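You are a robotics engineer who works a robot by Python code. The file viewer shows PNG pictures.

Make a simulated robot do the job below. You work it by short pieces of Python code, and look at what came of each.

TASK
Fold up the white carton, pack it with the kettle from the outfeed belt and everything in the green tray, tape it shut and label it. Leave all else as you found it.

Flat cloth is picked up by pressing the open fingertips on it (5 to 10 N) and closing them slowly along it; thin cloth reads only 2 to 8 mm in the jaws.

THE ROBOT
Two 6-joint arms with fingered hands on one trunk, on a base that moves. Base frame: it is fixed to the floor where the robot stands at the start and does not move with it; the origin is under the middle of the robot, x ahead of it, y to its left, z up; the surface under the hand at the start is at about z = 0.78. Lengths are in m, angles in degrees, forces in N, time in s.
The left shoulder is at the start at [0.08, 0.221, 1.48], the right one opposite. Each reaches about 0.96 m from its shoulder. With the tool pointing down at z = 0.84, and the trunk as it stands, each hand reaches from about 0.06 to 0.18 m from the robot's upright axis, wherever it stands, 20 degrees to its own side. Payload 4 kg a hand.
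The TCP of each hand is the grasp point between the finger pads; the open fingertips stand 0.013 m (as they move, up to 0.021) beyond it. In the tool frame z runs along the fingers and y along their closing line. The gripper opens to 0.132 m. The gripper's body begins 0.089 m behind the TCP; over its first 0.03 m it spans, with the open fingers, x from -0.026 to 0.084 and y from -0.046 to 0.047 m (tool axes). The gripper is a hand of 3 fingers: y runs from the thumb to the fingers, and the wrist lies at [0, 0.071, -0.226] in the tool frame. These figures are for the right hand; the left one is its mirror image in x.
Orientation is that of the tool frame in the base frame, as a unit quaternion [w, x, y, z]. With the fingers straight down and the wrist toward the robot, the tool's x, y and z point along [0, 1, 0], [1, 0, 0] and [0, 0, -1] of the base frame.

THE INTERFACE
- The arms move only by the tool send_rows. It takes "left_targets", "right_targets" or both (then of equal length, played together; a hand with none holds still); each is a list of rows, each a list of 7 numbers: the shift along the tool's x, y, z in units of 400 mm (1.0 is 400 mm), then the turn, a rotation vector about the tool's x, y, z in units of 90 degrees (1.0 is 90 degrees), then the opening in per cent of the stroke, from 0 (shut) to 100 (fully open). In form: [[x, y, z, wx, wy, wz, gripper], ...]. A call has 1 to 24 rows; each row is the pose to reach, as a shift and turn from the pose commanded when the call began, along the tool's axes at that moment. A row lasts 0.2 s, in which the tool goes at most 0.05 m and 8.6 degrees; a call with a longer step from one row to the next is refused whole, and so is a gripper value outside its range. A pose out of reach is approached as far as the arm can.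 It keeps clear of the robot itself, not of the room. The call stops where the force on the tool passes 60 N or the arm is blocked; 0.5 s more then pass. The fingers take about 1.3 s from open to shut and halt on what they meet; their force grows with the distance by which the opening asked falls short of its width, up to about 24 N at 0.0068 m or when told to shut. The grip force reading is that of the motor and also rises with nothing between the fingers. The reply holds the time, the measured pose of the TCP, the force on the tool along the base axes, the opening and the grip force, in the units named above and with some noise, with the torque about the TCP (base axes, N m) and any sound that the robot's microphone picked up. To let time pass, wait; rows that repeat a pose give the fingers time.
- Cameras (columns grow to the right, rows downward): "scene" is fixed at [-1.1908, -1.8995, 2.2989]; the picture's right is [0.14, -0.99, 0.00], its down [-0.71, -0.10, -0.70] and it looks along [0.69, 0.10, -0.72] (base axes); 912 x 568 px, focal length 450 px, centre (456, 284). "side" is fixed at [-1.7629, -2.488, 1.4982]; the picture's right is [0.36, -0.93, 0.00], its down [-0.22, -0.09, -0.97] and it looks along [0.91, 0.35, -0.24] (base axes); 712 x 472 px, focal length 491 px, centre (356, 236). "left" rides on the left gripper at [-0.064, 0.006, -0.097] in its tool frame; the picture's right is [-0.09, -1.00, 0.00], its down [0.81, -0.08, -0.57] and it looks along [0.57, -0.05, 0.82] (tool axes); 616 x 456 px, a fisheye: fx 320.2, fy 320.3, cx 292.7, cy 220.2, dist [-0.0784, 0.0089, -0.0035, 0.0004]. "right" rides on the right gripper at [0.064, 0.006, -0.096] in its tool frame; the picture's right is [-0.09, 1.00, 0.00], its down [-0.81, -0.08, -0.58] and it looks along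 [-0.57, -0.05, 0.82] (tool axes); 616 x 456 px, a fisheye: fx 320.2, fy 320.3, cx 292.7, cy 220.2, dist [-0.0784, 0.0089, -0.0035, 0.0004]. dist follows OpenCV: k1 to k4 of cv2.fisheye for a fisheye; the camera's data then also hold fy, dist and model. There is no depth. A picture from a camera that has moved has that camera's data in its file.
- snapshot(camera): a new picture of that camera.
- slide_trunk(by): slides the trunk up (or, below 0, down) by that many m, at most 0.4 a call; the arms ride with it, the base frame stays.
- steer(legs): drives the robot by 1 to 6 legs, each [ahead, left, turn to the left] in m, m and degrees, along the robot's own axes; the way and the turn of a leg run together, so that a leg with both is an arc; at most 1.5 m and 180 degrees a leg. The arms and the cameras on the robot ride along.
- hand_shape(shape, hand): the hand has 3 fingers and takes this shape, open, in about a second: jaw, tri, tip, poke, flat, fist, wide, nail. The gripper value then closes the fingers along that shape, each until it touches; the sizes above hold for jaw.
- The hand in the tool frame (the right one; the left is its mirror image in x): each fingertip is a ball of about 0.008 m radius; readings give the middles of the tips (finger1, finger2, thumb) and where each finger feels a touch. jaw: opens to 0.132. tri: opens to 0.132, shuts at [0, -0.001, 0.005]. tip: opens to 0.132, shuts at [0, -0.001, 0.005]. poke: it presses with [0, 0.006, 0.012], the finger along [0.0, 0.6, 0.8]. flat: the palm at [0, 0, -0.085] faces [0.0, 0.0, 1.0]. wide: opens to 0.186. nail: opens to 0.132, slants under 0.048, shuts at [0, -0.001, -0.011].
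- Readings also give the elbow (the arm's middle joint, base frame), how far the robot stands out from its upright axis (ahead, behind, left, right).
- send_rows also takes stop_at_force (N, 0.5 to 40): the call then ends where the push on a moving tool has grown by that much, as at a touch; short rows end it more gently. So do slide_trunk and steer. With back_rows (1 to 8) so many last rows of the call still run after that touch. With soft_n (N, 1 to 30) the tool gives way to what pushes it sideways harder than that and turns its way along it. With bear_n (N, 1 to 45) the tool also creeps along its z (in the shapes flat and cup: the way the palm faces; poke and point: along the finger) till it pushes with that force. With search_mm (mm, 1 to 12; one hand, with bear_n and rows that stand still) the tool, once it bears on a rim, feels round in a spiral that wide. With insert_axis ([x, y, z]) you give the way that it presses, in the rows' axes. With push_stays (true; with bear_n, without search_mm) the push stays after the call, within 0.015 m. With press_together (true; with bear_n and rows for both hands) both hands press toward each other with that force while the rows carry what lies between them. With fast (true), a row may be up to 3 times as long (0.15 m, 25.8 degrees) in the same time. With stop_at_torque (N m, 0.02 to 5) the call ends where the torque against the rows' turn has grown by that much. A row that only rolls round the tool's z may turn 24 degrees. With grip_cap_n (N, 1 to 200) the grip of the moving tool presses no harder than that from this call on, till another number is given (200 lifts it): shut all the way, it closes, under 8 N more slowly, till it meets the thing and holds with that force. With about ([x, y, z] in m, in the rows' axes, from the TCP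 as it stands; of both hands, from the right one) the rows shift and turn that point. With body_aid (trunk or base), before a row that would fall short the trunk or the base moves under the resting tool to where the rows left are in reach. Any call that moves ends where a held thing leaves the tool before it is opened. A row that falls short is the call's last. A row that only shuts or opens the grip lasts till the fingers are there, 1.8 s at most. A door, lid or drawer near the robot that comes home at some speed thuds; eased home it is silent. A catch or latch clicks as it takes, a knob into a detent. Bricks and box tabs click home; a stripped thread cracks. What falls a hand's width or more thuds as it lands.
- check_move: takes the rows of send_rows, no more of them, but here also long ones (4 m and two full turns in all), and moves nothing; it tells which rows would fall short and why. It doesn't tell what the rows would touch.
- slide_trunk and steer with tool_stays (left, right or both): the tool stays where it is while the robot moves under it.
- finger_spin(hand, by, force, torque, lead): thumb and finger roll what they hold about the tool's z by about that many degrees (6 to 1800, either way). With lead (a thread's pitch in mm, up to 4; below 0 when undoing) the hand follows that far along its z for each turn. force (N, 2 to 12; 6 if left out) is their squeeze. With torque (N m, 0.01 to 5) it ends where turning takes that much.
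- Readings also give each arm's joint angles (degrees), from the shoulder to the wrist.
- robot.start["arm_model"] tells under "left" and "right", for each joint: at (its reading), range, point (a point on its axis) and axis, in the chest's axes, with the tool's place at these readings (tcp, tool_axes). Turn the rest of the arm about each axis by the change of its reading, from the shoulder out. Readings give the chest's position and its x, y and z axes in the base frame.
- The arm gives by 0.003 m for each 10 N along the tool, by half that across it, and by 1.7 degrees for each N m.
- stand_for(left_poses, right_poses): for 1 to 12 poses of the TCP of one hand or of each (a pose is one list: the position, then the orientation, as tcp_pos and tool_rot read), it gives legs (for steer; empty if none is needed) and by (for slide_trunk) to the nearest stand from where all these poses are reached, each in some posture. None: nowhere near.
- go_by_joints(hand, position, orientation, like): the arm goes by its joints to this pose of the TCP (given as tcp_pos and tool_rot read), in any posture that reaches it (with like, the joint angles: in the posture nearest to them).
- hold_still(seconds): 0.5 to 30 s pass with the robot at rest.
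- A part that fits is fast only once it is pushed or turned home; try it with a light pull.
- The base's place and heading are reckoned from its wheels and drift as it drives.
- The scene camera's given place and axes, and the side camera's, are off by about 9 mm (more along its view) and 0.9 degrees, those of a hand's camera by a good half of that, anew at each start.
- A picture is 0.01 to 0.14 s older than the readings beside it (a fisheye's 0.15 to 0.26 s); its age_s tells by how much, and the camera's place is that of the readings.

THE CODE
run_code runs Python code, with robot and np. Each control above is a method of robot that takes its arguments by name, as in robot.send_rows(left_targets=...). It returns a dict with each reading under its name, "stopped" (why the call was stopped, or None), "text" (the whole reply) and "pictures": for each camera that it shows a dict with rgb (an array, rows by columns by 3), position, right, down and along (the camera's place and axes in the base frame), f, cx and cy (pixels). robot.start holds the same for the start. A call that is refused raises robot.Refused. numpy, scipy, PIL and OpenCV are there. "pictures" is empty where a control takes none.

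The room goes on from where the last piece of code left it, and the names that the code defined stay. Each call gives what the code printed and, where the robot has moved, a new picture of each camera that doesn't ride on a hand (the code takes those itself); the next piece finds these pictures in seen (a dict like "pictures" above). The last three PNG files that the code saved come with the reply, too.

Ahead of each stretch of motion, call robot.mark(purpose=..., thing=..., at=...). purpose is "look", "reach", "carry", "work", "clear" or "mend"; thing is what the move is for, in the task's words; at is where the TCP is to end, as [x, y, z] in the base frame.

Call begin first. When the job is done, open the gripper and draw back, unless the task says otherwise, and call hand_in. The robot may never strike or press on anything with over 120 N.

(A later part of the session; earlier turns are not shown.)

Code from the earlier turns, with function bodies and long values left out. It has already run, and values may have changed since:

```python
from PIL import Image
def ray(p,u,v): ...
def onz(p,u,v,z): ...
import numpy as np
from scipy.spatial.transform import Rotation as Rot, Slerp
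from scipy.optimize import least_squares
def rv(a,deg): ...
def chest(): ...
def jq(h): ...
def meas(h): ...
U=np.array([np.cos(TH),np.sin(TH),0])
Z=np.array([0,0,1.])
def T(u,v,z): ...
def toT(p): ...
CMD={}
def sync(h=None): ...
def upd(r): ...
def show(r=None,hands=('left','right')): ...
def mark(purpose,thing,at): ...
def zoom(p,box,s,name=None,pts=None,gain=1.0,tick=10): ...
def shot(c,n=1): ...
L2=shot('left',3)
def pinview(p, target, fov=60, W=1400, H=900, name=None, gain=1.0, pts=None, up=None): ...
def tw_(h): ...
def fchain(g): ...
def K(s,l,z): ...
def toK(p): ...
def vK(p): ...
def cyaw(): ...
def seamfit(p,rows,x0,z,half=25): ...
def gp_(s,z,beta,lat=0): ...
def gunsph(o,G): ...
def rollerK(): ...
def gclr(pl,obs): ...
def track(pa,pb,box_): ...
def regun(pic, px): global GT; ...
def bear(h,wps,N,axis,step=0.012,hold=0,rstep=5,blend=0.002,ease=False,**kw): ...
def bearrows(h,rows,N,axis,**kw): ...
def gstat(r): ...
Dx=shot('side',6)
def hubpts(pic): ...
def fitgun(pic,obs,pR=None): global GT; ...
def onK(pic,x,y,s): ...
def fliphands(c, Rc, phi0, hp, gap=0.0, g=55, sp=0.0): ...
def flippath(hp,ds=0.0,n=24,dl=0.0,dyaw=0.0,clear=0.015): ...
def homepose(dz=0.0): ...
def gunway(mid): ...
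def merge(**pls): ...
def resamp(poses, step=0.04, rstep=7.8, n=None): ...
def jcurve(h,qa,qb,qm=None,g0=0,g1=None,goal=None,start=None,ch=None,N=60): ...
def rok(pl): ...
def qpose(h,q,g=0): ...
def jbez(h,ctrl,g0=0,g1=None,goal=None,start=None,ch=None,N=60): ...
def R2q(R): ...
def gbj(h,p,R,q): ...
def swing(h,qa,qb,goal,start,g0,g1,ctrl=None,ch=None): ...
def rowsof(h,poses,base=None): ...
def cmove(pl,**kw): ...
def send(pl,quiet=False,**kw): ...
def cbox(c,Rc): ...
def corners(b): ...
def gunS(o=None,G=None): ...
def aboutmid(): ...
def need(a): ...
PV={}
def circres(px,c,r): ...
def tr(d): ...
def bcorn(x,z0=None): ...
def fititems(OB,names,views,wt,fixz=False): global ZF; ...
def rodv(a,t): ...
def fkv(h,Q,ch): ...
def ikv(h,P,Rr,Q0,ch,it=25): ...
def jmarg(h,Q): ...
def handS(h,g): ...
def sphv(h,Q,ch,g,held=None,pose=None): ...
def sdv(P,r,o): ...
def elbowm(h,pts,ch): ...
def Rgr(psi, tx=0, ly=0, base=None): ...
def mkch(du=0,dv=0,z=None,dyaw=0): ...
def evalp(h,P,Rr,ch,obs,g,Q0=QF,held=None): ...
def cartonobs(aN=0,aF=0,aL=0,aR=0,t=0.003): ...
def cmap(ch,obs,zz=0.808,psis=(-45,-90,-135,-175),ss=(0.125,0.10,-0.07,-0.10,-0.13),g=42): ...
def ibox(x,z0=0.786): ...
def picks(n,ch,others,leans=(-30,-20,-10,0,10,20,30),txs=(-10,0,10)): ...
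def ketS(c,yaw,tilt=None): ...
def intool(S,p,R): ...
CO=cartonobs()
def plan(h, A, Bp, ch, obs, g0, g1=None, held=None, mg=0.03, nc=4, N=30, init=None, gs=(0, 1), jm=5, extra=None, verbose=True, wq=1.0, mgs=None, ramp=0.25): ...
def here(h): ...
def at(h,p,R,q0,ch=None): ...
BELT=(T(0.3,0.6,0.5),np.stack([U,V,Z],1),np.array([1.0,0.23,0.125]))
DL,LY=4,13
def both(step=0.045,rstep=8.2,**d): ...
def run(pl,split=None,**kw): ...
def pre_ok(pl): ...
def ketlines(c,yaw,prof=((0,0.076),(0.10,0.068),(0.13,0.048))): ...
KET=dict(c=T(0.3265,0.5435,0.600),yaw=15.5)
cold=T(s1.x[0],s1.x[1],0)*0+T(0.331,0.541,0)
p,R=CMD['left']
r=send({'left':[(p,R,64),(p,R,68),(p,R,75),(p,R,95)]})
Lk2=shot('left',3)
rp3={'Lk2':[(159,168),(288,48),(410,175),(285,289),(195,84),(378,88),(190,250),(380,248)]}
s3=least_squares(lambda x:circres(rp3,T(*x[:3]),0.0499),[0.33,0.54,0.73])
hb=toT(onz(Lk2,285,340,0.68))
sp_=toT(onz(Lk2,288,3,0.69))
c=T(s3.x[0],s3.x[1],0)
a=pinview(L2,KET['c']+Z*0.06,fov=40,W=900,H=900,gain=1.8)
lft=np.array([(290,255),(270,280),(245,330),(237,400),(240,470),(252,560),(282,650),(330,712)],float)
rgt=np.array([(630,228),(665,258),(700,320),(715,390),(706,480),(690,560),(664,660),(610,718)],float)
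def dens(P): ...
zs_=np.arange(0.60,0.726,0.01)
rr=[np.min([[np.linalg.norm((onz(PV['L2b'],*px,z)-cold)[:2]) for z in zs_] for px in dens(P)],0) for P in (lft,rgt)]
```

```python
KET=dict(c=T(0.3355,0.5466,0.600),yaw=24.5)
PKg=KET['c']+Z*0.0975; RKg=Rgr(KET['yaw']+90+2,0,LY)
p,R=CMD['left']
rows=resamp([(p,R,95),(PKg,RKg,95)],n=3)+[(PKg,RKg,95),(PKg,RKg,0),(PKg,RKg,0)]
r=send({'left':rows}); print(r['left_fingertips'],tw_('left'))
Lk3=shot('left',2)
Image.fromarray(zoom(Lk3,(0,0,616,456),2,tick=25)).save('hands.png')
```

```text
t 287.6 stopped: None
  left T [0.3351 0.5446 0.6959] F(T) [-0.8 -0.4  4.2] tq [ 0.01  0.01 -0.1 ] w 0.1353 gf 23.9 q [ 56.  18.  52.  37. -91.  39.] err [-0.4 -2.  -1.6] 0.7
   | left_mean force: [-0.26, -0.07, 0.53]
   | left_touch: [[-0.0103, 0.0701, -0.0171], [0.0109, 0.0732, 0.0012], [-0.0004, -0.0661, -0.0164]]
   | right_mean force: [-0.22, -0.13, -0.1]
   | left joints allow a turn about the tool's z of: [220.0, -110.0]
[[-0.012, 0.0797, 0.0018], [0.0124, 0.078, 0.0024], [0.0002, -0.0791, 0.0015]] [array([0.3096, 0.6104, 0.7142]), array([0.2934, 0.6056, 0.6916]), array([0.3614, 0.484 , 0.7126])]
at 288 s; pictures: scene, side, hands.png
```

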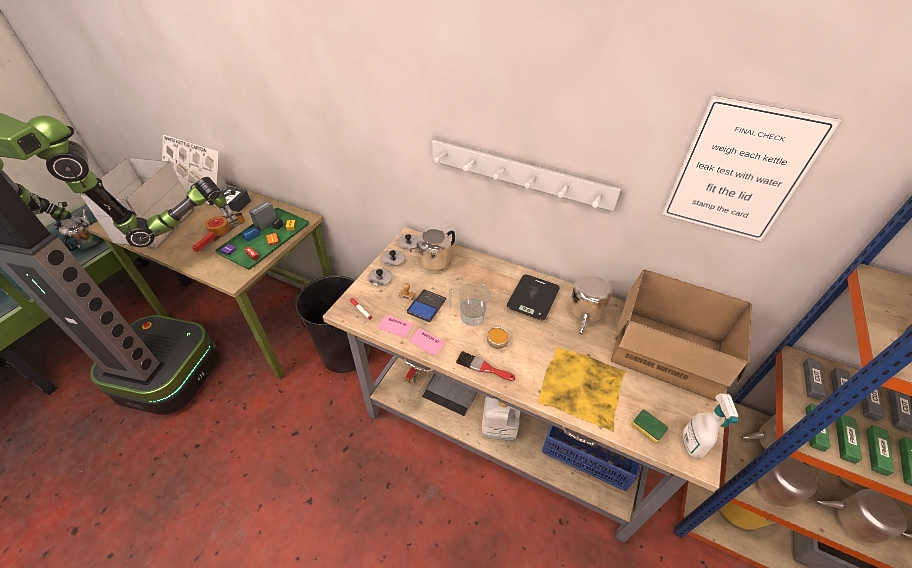

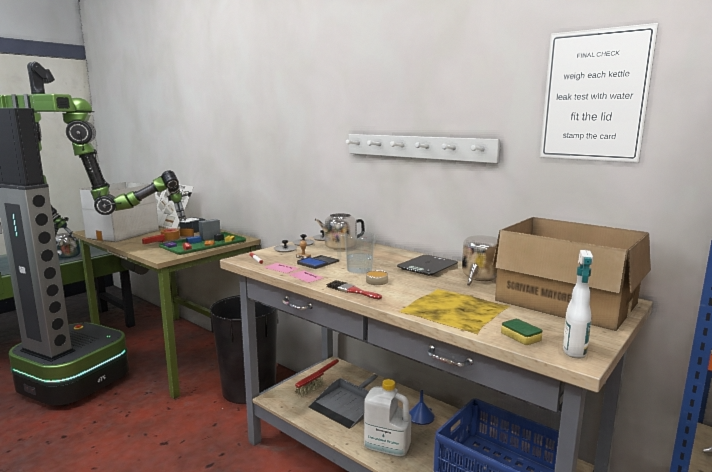

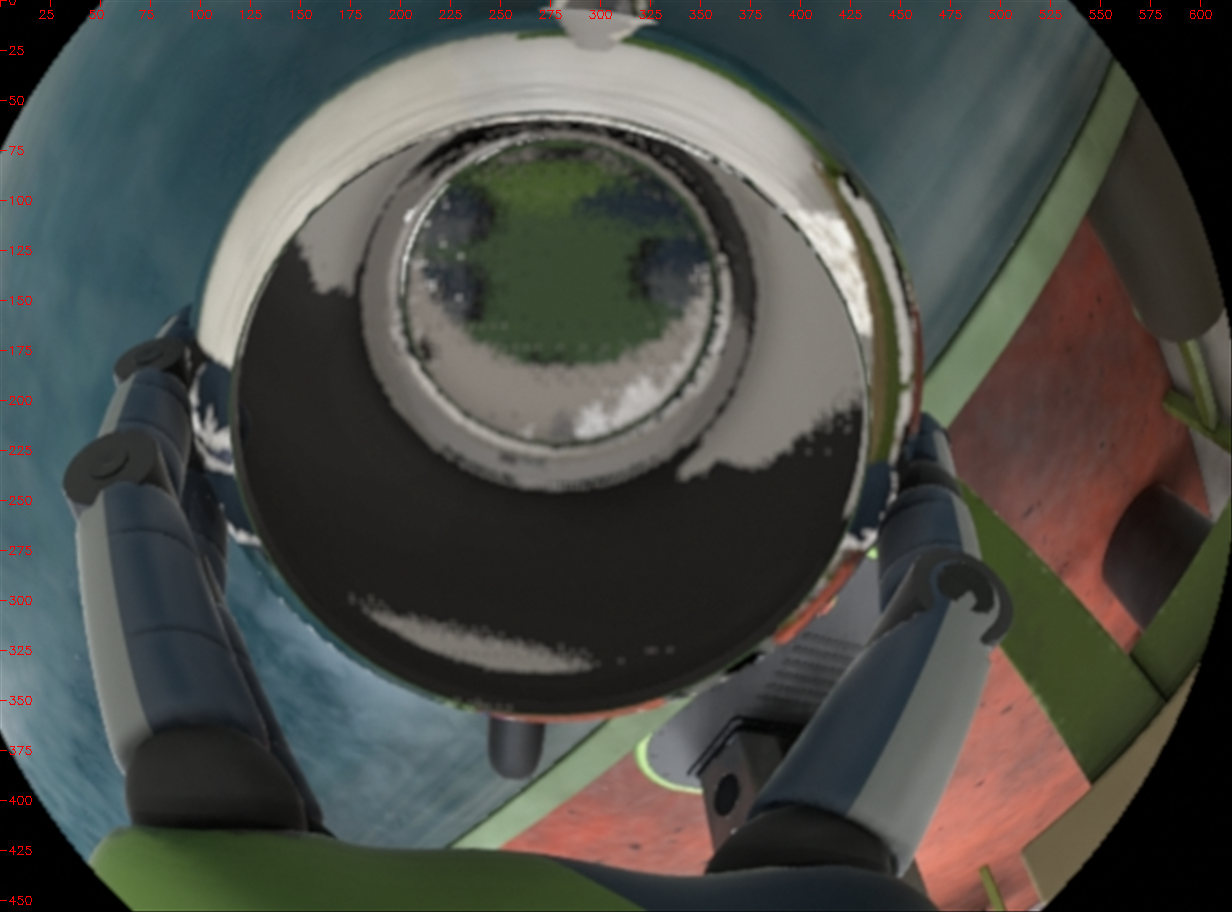

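```python
rows=[(PKg+Z*z,RKg,0) for z in (0.002,0.004,0.006,0.008,0.010,0.013,0.016,0.020,0.020,0.020,0.020)]
r=send({'left':rows}); print(r['left_fingertips'],tw_('left'),r.get('heard'))
Lk4=shot('left',2)
Image.fromarray(zoom(Lk4,(0,0,616,456),2,tick=25)).save('hands.png')
```

```text
t 289.8 stopped: None
  left T [0.336  0.5455 0.7137] F(T) [ 0.4  0.3 -2.9] tq [-0.01  0.02  0.01] w 0.1317 gf 23.8 q [ 56.  17.  58.  38. -94.  42.] err [ 0.5 -1.1 -3.8] 0.9
   | left_mean force: [0.29, 0.16, -4.48]
   | left_touch: [[-0.0103, 0.0704, 0.0014], [0.01, 0.0694, 0.0058], [-0.0011, -0.0688, -0.0022]]
   | right_mean force: [-0.05, 0.02, 0.14]
   | left joints allow a turn about the tool's z of: [230.0, -120.0]
[[-0.0121, 0.076, 0.0041], [0.0117, 0.0741, 0.0049], [0.0006, -0.0767, 0.0026]] [array([0.314 , 0.6132, 0.7137]), array([0.2975, 0.6039, 0.7051]), array([0.367 , 0.4842, 0.7169])] None
at 290 s; pictures: scene, side, hands.png
```

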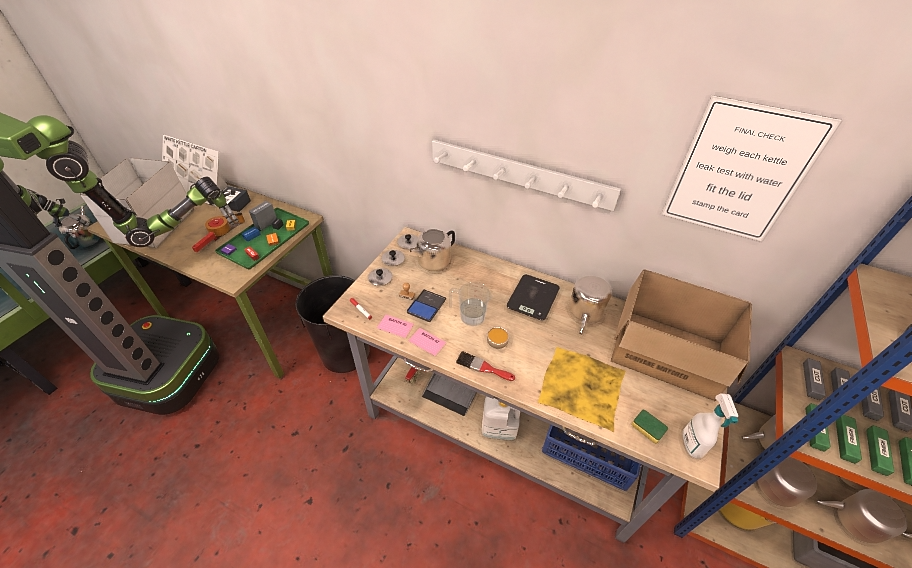

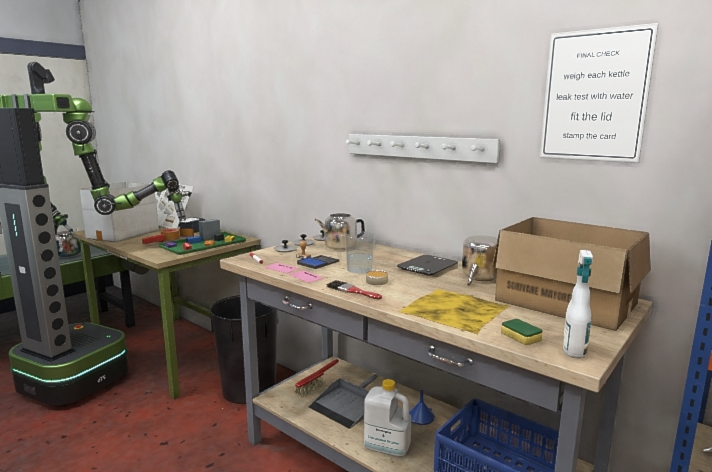

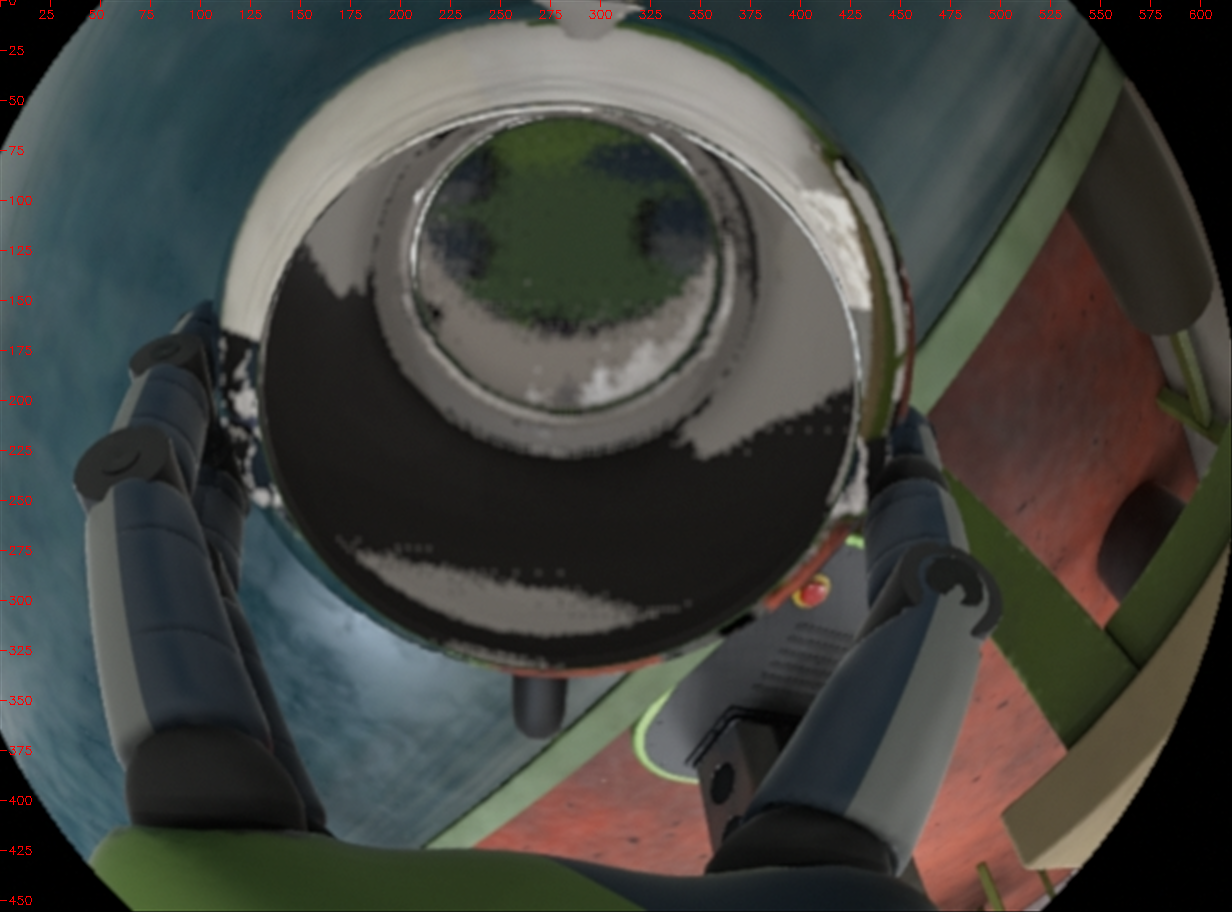

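```python
r=robot.hold_still(seconds=1.5); upd(r); show(r,('left',)); print(r['left_fingertips'])
Lk5=shot('left',2)
print(track(Lk4,Lk5,(245,335,295,380)),track(Lk4,Lk5,(125,110,185,200)),track(Lk4,Lk5,(390,150,450,240)))
def rimfit(pic,px,r0=0.0499):
    c=np.array(pic['position']); rays=np.array([ray(pic,*q) for q in px]); p,R=meas('left')
    def f(x):
        n=Rot.from_rotvec([x[3],x[4],0]).as_matrix()@Z; X=c+rays*(((x[:3]-c)@n)/(rays@n))[:,None]; return np.r_[(np.linalg.norm(X-x[:3],axis=1)-r0)/0.0004,x[3:]/0.15]
    s=least_squares(f,np.r_[p+Z*0.025,0,0]); return s.x[:3],Rot.from_rotvec([s.x[3],s.x[4],0]).as_matrix()@Z,np.sqrt((s.fun**2).mean())
Image.fromarray(zoom(Lk5,(60,0,500,390),3,tick=20)).save('hands.png')
```

```text
t 291.3 stopped: None
  left T [0.3359 0.5456 0.7137] F(T) [ 0.1 -0.3 -3.8] tq [-0.02 -0.01 -0.01] w 0.1311 gf 24.4 q [ 56.  17.  58.  38. -94.  42.] err [ 0.4 -1.  -3.8] 1.0
   | left_mean force: [-0.04, -0.02, -4.41]
   | left_touch: [[-0.0097, 0.0695, 0.0017], [0.0104, 0.0677, 0.0069], [-0.0005, -0.0688, -0.0019]]
   | right_mean force: [-0.03, 0.04, 0.09]
[[-0.0121, 0.076, 0.0041], [0.0116, 0.0736, 0.0048], [-0.0001, -0.0763, 0.003]]
(np.int64(2), np.int64(-2), 0.96) (np.int64(3), np.int64(-2), 0.98) (np.int64(0), np.int64(0), 0.91)
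at 291 s; pictures: scene, side, hands.png
```

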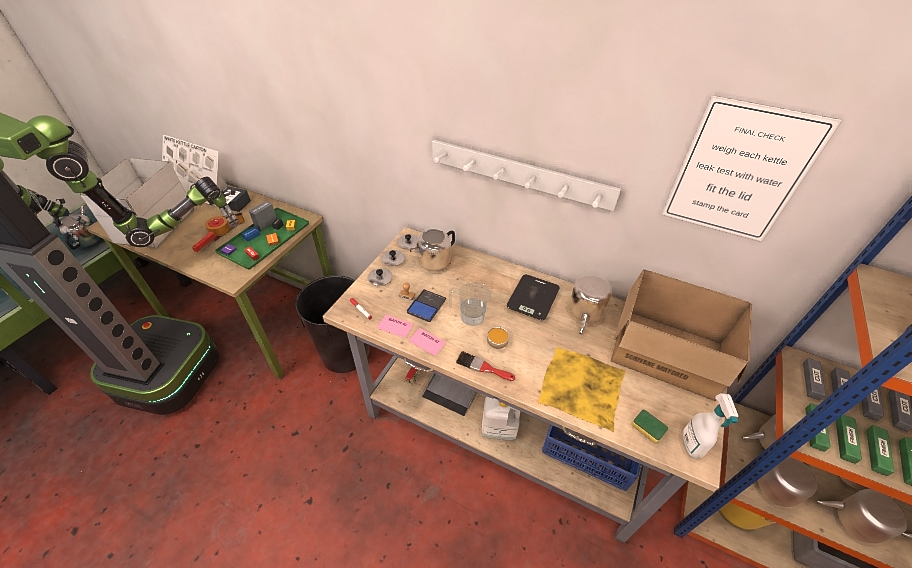

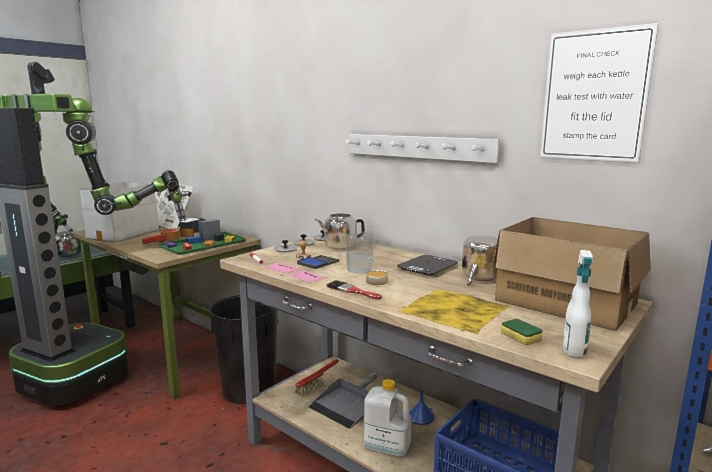

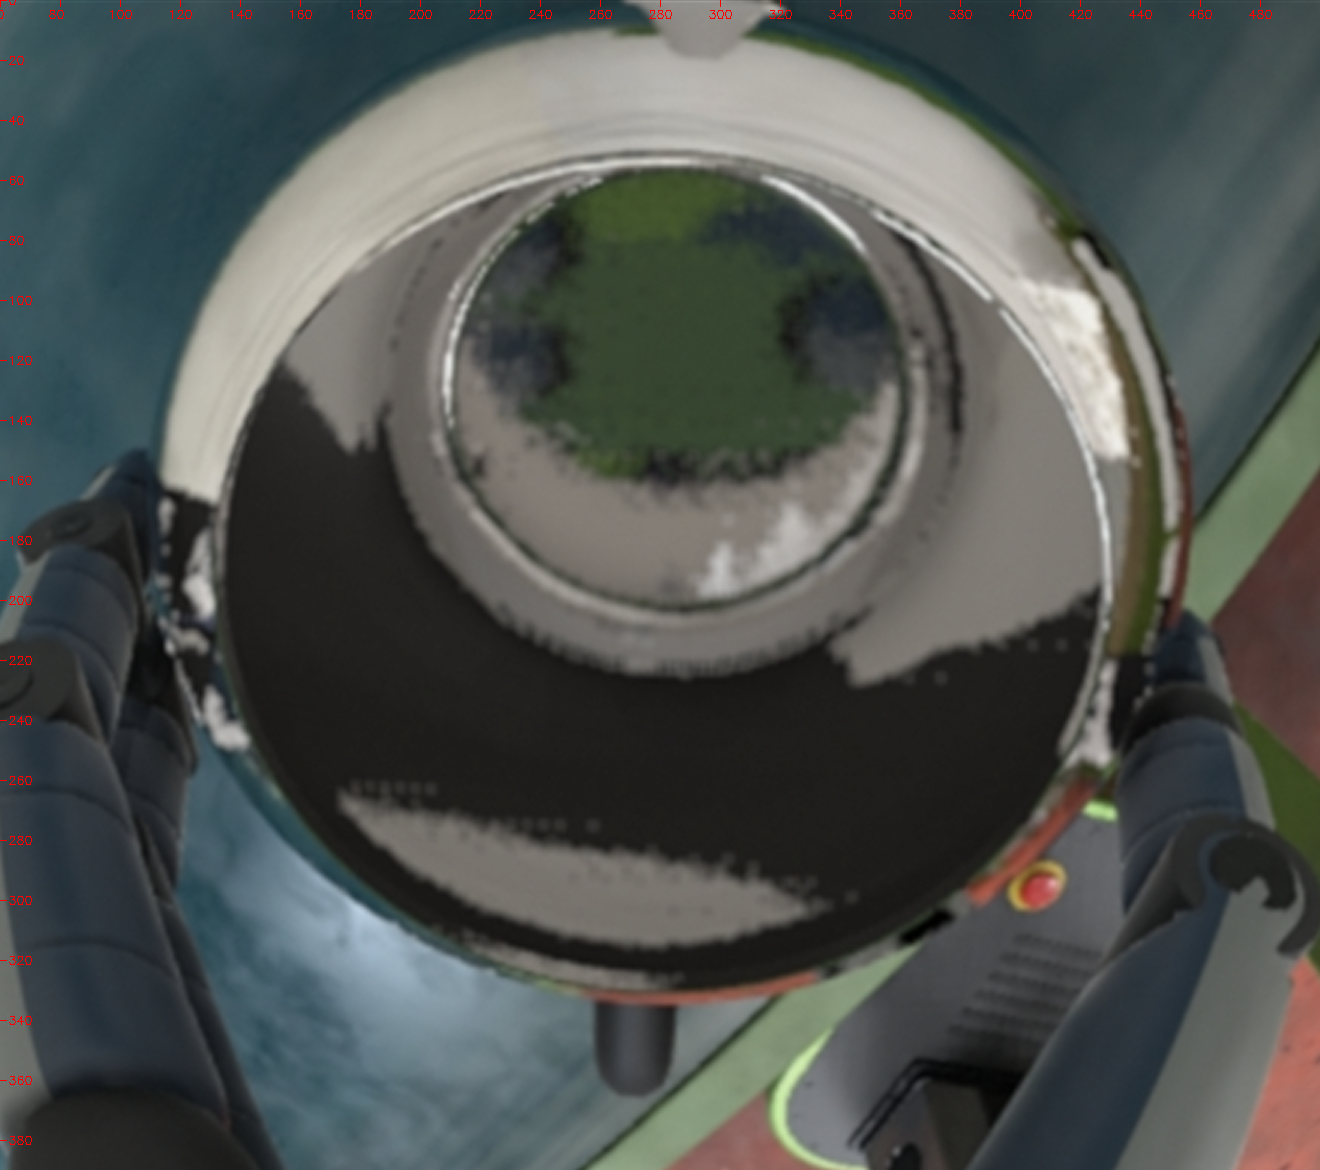

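```python
mark('mend','kettle: set it down and take it by the rim instead',KET['c']+Z*0.10+RKg[:,1]*0.07)
p,R=CMD['left']
r=send({'left':[(p-Z*z,R,0) for z in (0.004,0.008,0.011)]+[(p-Z*0.011,R,90)]},quiet=True); print(r.get('heard'))
yv=R[:,1]; c=KET['c']
rows=resamp([(p-Z*0.011,R,90),(c+Z*0.135+yv*0.004,R,88),(c+Z*0.158+yv*0.025,R,65),(c+Z*0.158+yv*0.058,R,30)],step=0.017)
r=send({'left':rows}); print(r['left_fingertips'],r.get('heard'))
Lk6=shot('left',3); PV['Lk6']=Lk6
Image.fromarray(zoom(Lk6,(0,0,616,456),2.6,tick=25)).save('hands.png')
print(fchain(0),fchain(4),fchain(40))
```

```text
None
t 295.0 stopped: None
  left T [0.3085 0.5989 0.7548] F(T) [0.6 0.4 0.2] tq [0.01 0.02 0.04] w 0.0816 gf 0.1 q [  61.   22.   57.   36. -101.   40.] err [-1.1  0.3 -3.2] 1.0
   | left joints allow a turn about the tool's z of: [220.0, -120.0]
[[-0.0125, 0.0489, 0.0046], [0.0121, 0.0509, 0.0052], [0.0003, -0.049, 0.0038]] None
(array([[ 0.0085,  0.0045],
       [ 0.018 , -0.013 ],
       [ 0.04  , -0.035 ],
       [ 0.028 , -0.095 ]]), array([0.0085, 0.009 , 0.012 , 0.013 ])) (array([[ 0.0111,  0.0045],
       [ 0.0204, -0.0131],
       [ 0.042 , -0.0352],
       [ 0.028 , -0.095 ]]), array([0.0085, 0.009 , 0.012 , 0.013 ])) (array([[ 0.0347,  0.0045],
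       [ 0.042 , -0.0139],
       [ 0.0604, -0.0368],
       [ 0.028 , -0.095 ]]), array([0.0085, 0.009 , 0.012 , 0.013 ]))
at 295 s; pictures: scene, side, hands.png
```

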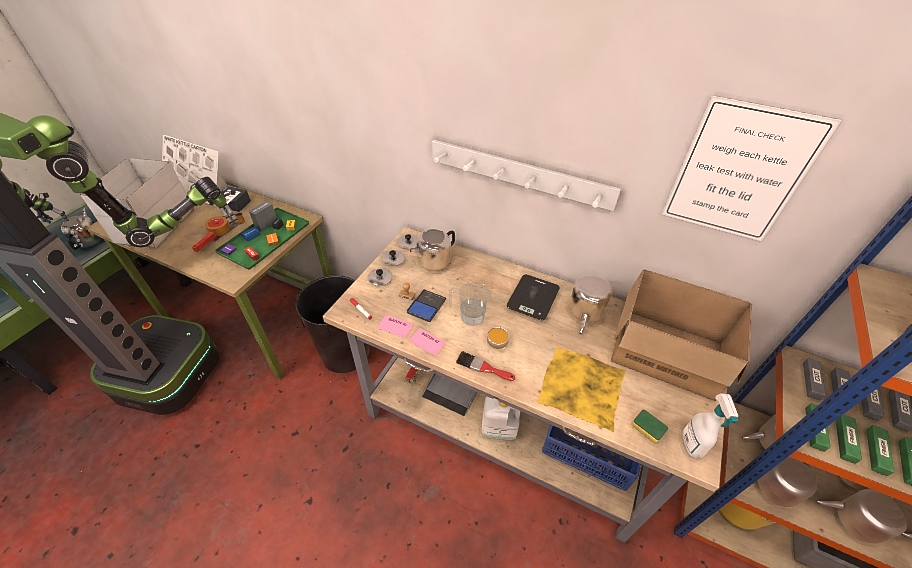

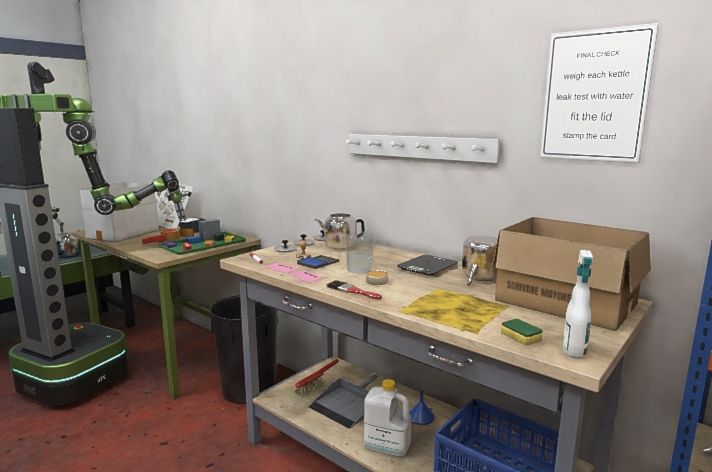

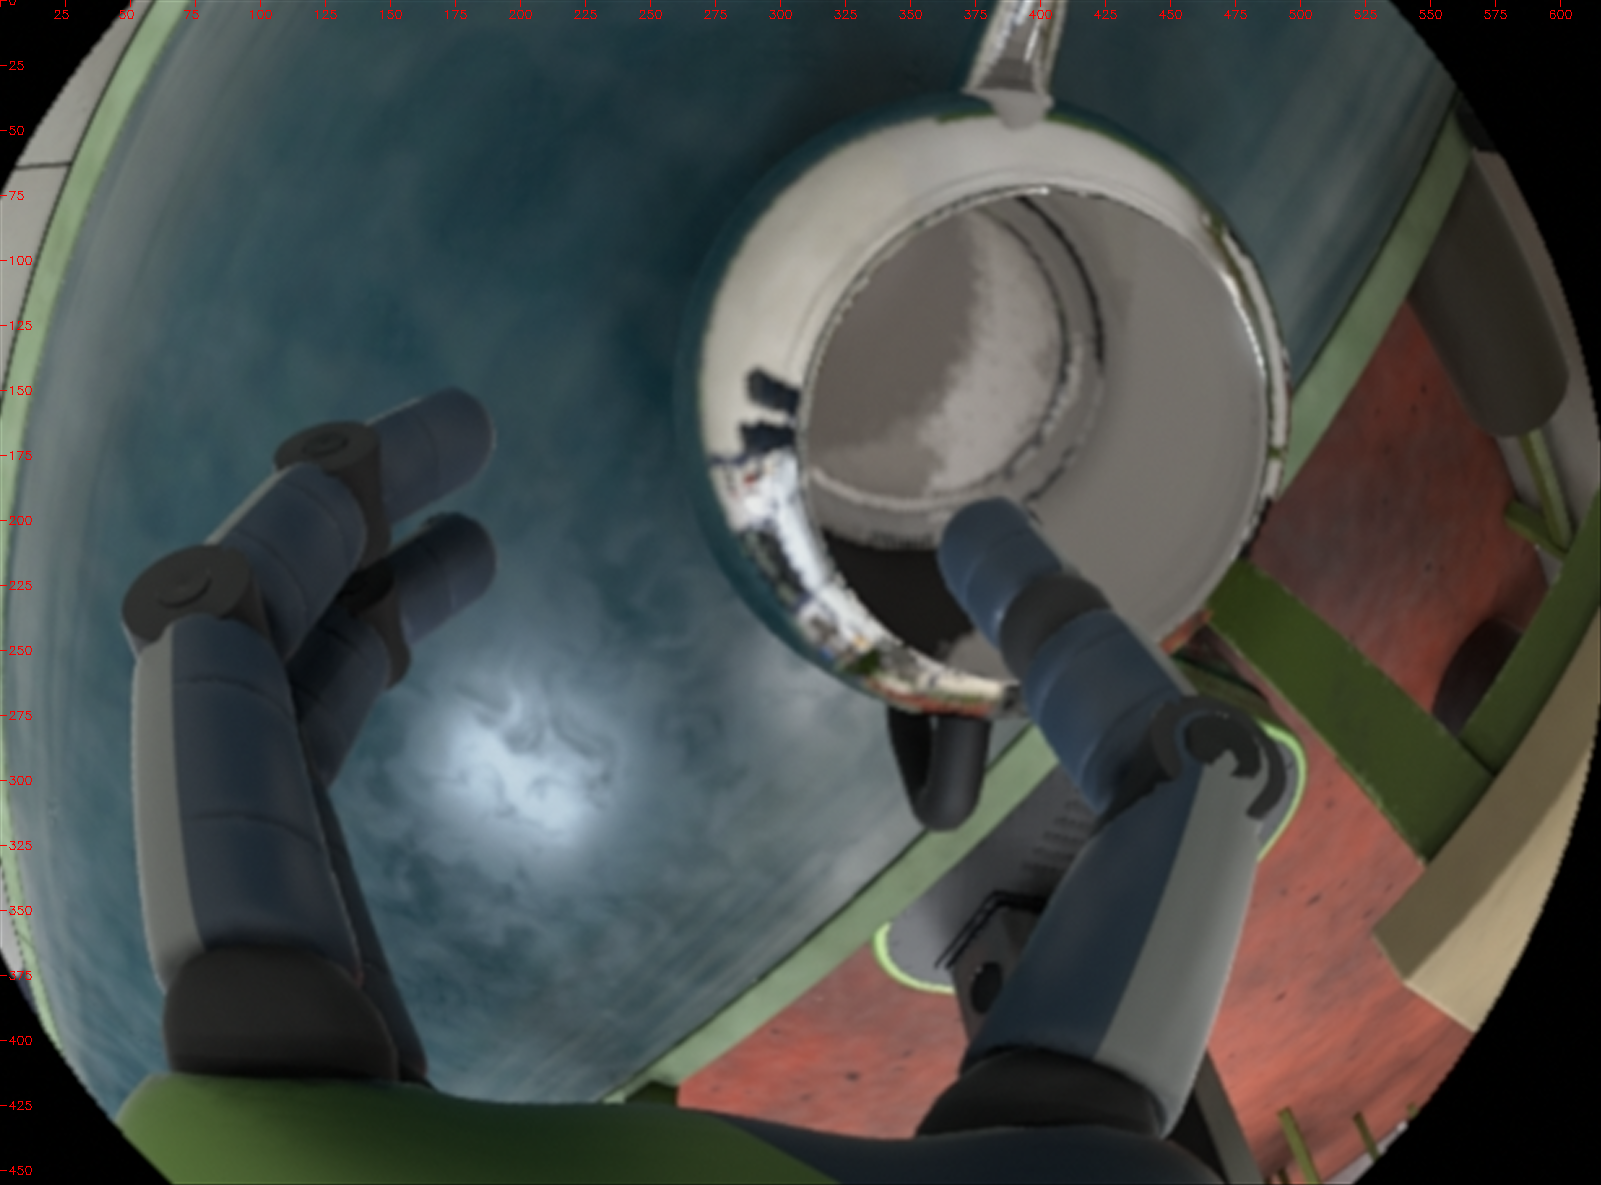

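```python
rp3={'Lk6':[(310,170),(403,74),(486,165),(333,112),(460,96),(335,240),(470,228),(368,261)]}
s3=least_squares(lambda x:circres(rp3,T(*x[:3]),0.0499),[0.33,0.54,0.73]); print('rim',s3.x.round(4),np.sqrt((s3.fun**2).mean()))
s4=least_squares(lambda x:circres(rp3,T(x[0],x[1],0.7255),x[2]),[0.33,0.54,0.05]); print('rim',s4.x.round(4),np.sqrt((s4.fun**2).mean()))
hb=toT(onz(Lk6,365,312,0.68)); sp_=toT(onz(Lk6,397,3,0.70)); print(hb,np.degrees(np.arctan2(s4.x[1]-hb[1],s4.x[0]-hb[0])),np.degrees(np.arctan2(sp_[1]-s4.x[1],sp_[0]-s4.x[0])),np.linalg.norm(hb[:2]-s4.x[:2]))
KET=dict(c=T(s4.x[0],s4.x[1],0.600),yaw=np.degrees(np.arctan2(sp_[1]-hb[1],sp_[0]-hb[0])))
print(KET['yaw'])
KPL=(K(0.038,-0.015,0.787),cyaw()+38)
for da,ly in ((0,13),(4,13),(4,6),(8,6)):
    psi=KET['yaw']+90+da; Rg=Rgr(psi,0,ly); pg=KET['c']+Z*0.097+Rg[:,1]*0.0695
    out=[]
    for z in (1.41,1.385):
        Q,err=ikv('left',np.array([pg,pg+Z*0.03]),np.array([Rg,Rg]),jq('left'),mkch(z=z)); out.append(Q.round()[0].tolist() if err.max()<0.002 else None)
    Y=rv(Z,KPL[1]-KET['yaw']); pp=KPL[0]+Y@(pg-KET['c']); ch=mkch(z=1.585)
    P=np.array([pp+Z*d for d in (0,0.1,0.2,0.315)]); d,Q=evalp('left',P,np.array([Y@Rg]*4),ch,CO,3,Q0=np.array([-20,10,70,20,-45,130.]))
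    d2,_=evalp('left',P-(Y@Rg)[:,1]*0.015,np.array([Y@Rg]*4),ch,CO,36,Q0=np.array([-20,10,70,20,-45,130.]))
    print(da,ly,out,'place',d.round(3).tolist(),d2.round(3).tolist(),np.round(Q[0]).tolist(),np.round(Q[-1]).tolist())
```

```text
rim [0.3476 0.5485 0.7288] 0.9998856725012379
rim [0.3476 0.5468 0.051 ] 1.022748806883292
[0.2445 0.4837 0.68  ] 31.477390203891403 31.704324787184376 0.12092929602439086
31.579223395872866
0 13 [[61.0, 28.0, 37.0, 37.0, -86.0, 36.0], [61.0, 24.0, 48.0, 37.0, -92.0, 40.0]] place [-0.01, 0.025, 0.042, 0.121] [0.001, 0.023, 0.041, 0.119] [-26.0, -8.0, 87.0, 8.0, -37.0, 148.0] [-26.0, 0.0, 133.0, 5.0, -92.0, 155.0]
4 13 [[61.0, 25.0, 42.0, 39.0, -86.0, 40.0], [61.0, 22.0, 51.0, 38.0, -91.0, 44.0]] place [-0.001, 0.026, 0.046, 0.122] [0.006, 0.028, 0.044, 0.12] [-28.0, -8.0, 87.0, 2.0, -37.0, 158.0] [-28.0, 0.0, 133.0, 1.0, -92.0, 159.0]
4 6 [[59.0, 31.0, 33.0, 35.0, -86.0, 44.0], [59.0, 27.0, 44.0, 35.0, -92.0, 48.0]] place [-0.015, 0.015, 0.043, 0.121] [-0.007, 0.025, 0.042, 0.119] [-24.0, -7.0, 86.0, 14.0, -41.0, 149.0] [-24.0, 2.0, 132.0, 9.0, -95.0, 161.0]
8 6 [[60.0, 28.0, 38.0, 37.0, -86.0, 48.0], [60.0, 24.0, 48.0, 36.0, -91.0, 52.0]] place [-0.008, 0.016, 0.047, 0.122] [0.0, 0.026, 0.046, 0.12] [-25.0, -7.0, 86.0, 8.0, -40.0, 158.0] [-25.0, 2.0, 133.0, 5.0, -94.0, 165.0]
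at 295 s; pictures: none, as the robot has not moved
```

```python
def detail(h,p,R,ch,obs,g,Q0,held=None,lim=0.025):
    Q,err=ikv(h,p[None],R[None],Q0,ch); S,r,_=sphv(h,Q,ch,g,held,pose=(p[None],R[None])); out={}
    for k,o in obs.items():
        d=sdv(S,r,o)[0]; i=int(d.argmin())
        if d[i]<lim: out[k]=(round(float(d[i]),3),i)
    return out,Q[0].round().tolist(),round(float(err[0]),4)
# sphere index: 0-20 fingers, 21-23 palm, 24-25 camera, 26-29 wrist cover, 30-37 forearm, 38-41 upper arm, 42-43 wrist housing
ch=mkch(z=1.587)
for da,ly,tx in ((4,13,0),(4,20,0),(0,20,0),(0,26,0),(8,13,0),(4,13,8),(0,20,8),(4,13,15)):
    psi=KET['yaw']+90+da; Rg=Rgr(psi,tx,ly); pg=KET['c']+Z*0.097+(rv(Z,psi)@U)*0.0695
    Y=rv(Z,KPL[1]-KET['yaw']); pp=KPL[0]+Y@(pg-KET['c'])
    print(da,ly,tx,detail('left',pp,Y@Rg,ch,CO,3,np.array([-20,10,70,20,-45,130.])))
```

```text
4 13 0 ({'fN': (0.001, 36), 'fL': (-0.001, 43)}, [-28.0, -8.0, 86.0, 2.0, -37.0, 158.0], 0.0)
4 20 0 ({'fN': (-0.009, 36), 'fL': (0.007, 36)}, [-33.0, -8.0, 85.0, -13.0, -34.0, 169.0], 0.0)
0 20 0 ({'fN': (-0.009, 36), 'fL': (0.0, 36)}, [-31.0, -9.0, 86.0, -6.0, -33.0, 158.0], 0.0)
0 26 0 ({'fN': (-0.023, 42), 'fL': (0.005, 36)}, [-35.0, -9.0, 84.0, -20.0, -31.0, 169.0], 0.0)
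8 13 0 ({'fN': (-0.0, 36), 'fL': (0.007, 36)}, [-30.0, -8.0, 86.0, -5.0, -37.0, 167.0], 0.0)
4 13 8 ({'fN': (0.013, 35), 'fL': (0.016, 35)}, [-30.0, -4.0, 83.0, -2.0, -46.0, 161.0], 0.0)
0 20 8 ({'fN': (0.003, 36), 'fL': (0.014, 35)}, [-33.0, -5.0, 83.0, -9.0, -42.0, 160.0], 0.0)
4 13 15 ({'fN': (0.021, 34), 'fL': (0.024, 34)}, [-31.0, 0.0, 79.0, -5.0, -53.0, 162.0], 0.0)
at 295 s; pictures: none, as the robot has not moved
```

```python
psi=KET['yaw']+90+4; yd=rv(Z,psi)@U; RKg=Rgr(psi,10,13); PKg=KET['c']+Z*(0.7265-0.600-0.0215)+yd*0.068
Y=rv(Z,KPL[1]-KET['yaw']); print(detail('left',KPL[0]+Y@(PKg-KET['c']),Y@RKg,mkch(z=1.587),CO,3,np.array([-20,10,70,20,-45,130.])))
print(detail('left',PKg,RKg,chest(),{'belt':BELT},30,jq('left')))
p,R=CMD['left']
rows=resamp([(p,R,30),(PKg+Z*0.042-yd*0.004,RKg,30)],step=0.02,rstep=6)
r=send({'left':rows},quiet=True)
rows=[(PKg+Z*z-yd*y_,RKg,30) for z,y_ in ((0.028,0.004),(0.016,0.003),(0.006,0.001),(0.0,0))]
r=send({'left':rows},stop_at_force=5)
if not r['bad']:
    r=send({'left':[(PKg,RKg,0),(PKg,RKg,0)]}); print(r['left_fingertips'],tw_('left'))
Lk7=shot('left',3); PV['Lk7']=Lk7
Image.fromarray(zoom(Lk7,(0,0,616,456),2.6,tick=25)).save('hands.png')
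```

```text
({'fN': (0.021, 35), 'fL': (0.023, 34)}, [-30.0, -3.0, 84.0, -3.0, -49.0, 161.0], 0.0)
({}, [57.0, 18.0, 56.0, 31.0, -83.0, 46.0], 0.0)
t 298.5 stopped: None
  left T [0.3062 0.5996 0.6999] F(T) [ 0.9 -0.2 -0.8] tq [ 0.01 -0.01  0.02] w 0.0551 gf 0.0 q [ 58.  18.  55.  32. -83.  45.] err [-1.9 -2.5 -5.1] 1.0
   | left joints allow a turn about the tool's z of: [230.0, -100.0]
t 300.9 stopped: None
  left T [0.3066 0.6008 0.6999] F(T) [-0.6  1.4  0.1] tq [0.1  0.04 0.04] w 0.0019 gf 24.5 q [ 58.  18.  54.  32. -83.  45.] err [-1.4 -1.3 -5.1] 0.9
   | left_mean force: [-0.04, 0.54, 0.04]
   | left_touch: [[-0.0121, 0.0049, 0.0056], [0.0102, 0.0025, 0.0043], [0.0015, 0.0002, 0.0021]]
   | right_mean force: [0.02, 0.06, 0.02]
   | left joints allow a turn about the tool's z of: [230.0, -100.0]
[[-0.0122, 0.01, 0.0035], [0.012, 0.0067, 0.0049], [0.0001, -0.0061, 0.0028]] [array([0.3142, 0.6127, 0.6979]), array([0.2973, 0.5985, 0.694 ]), array([0.3055, 0.6007, 0.6976])]
at 301 s; pictures: scene, side, hands.png
```

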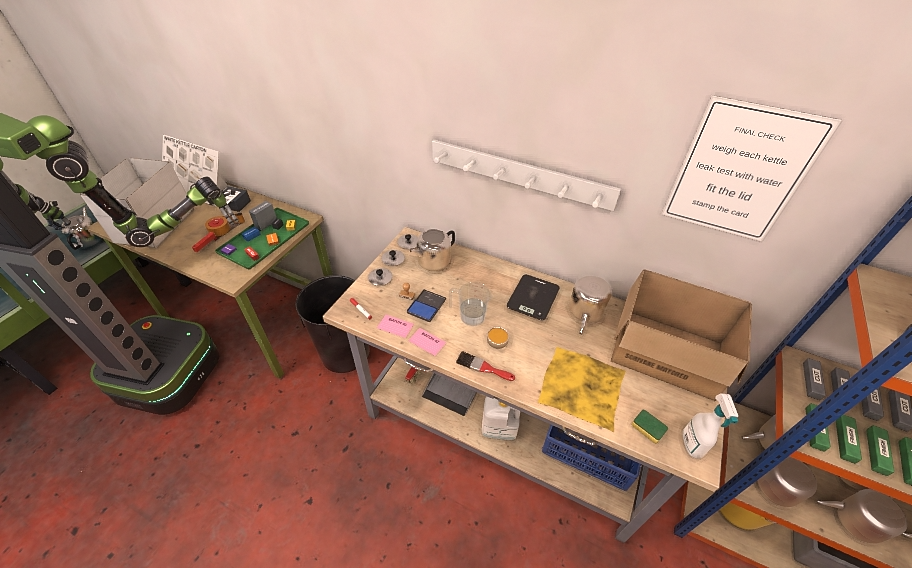

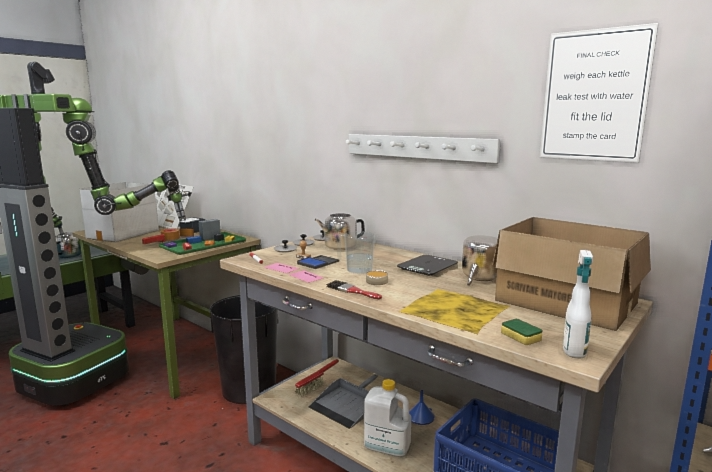

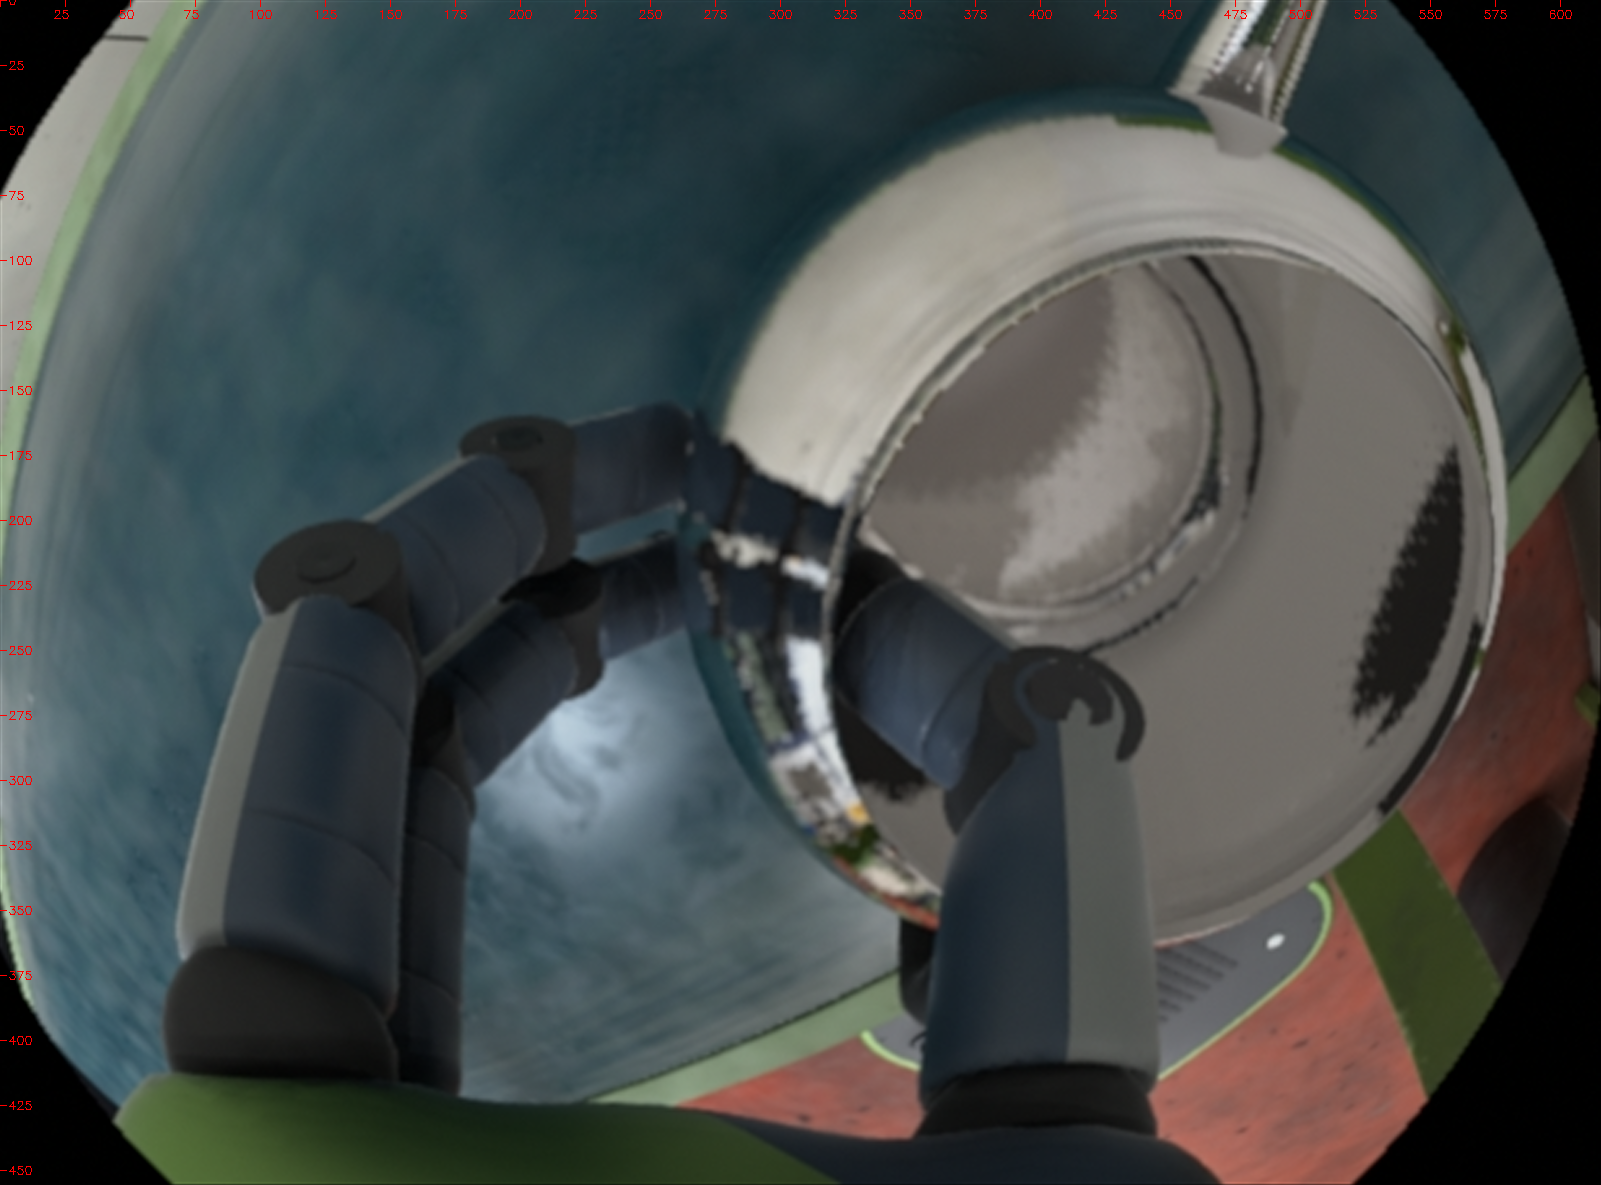

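```python
sync('left'); p,R=CMD['left']
rimA=[(324,240),(348,172),(410,112),(467,96),(530,118),(568,190),(568,255),(530,313),(470,348),(340,320)]
c7,n7,e7=rimfit(Lk7,rimA); print(toT(c7),vK(n7),e7)
mark('carry','kettle into the white carton',KPL[0]+Z*0.1)
r=send({'left':[(p+Z*z,R,0) for z in (0.003,0.008,0.015,0.024,0.034,0.042,0.045)]}); print(r['left_fingertips'],r.get('heard'))
Lk8=shot('left',3); PV['Lk8']=Lk8
Image.fromarray(zoom(Lk8,(0,0,616,456),2.6,tick=25)).save('hands.png')
```

```text
[0.3159 0.6452 0.8145] [ 0. -0.  1.] 3.689738211108675e-12
t 303.0 stopped: None
  left T [0.3083 0.6004 0.7447] F(T) [-0.4 -0.  -4.7] tq [0.21 0.14 0.  ] w 0.0021 gf 24.0 q [ 57.  15.  67.  31. -91.  50.] err [ 1.7 -0.5 -0.2] 0.3
   | left_touch: [[-0.012, 0.0038, 0.0049], [0.0103, 0.0021, 0.0055], [0.0009, -0.0011, 0.0025]]
   | left joints allow a turn about the tool's z of: [240.0, -110.0]
[[-0.0124, 0.009, 0.003], [0.012, 0.0067, 0.0049], [0.0001, -0.0061, 0.0028]] None
at 303 s; pictures: scene, side, hands.png
```

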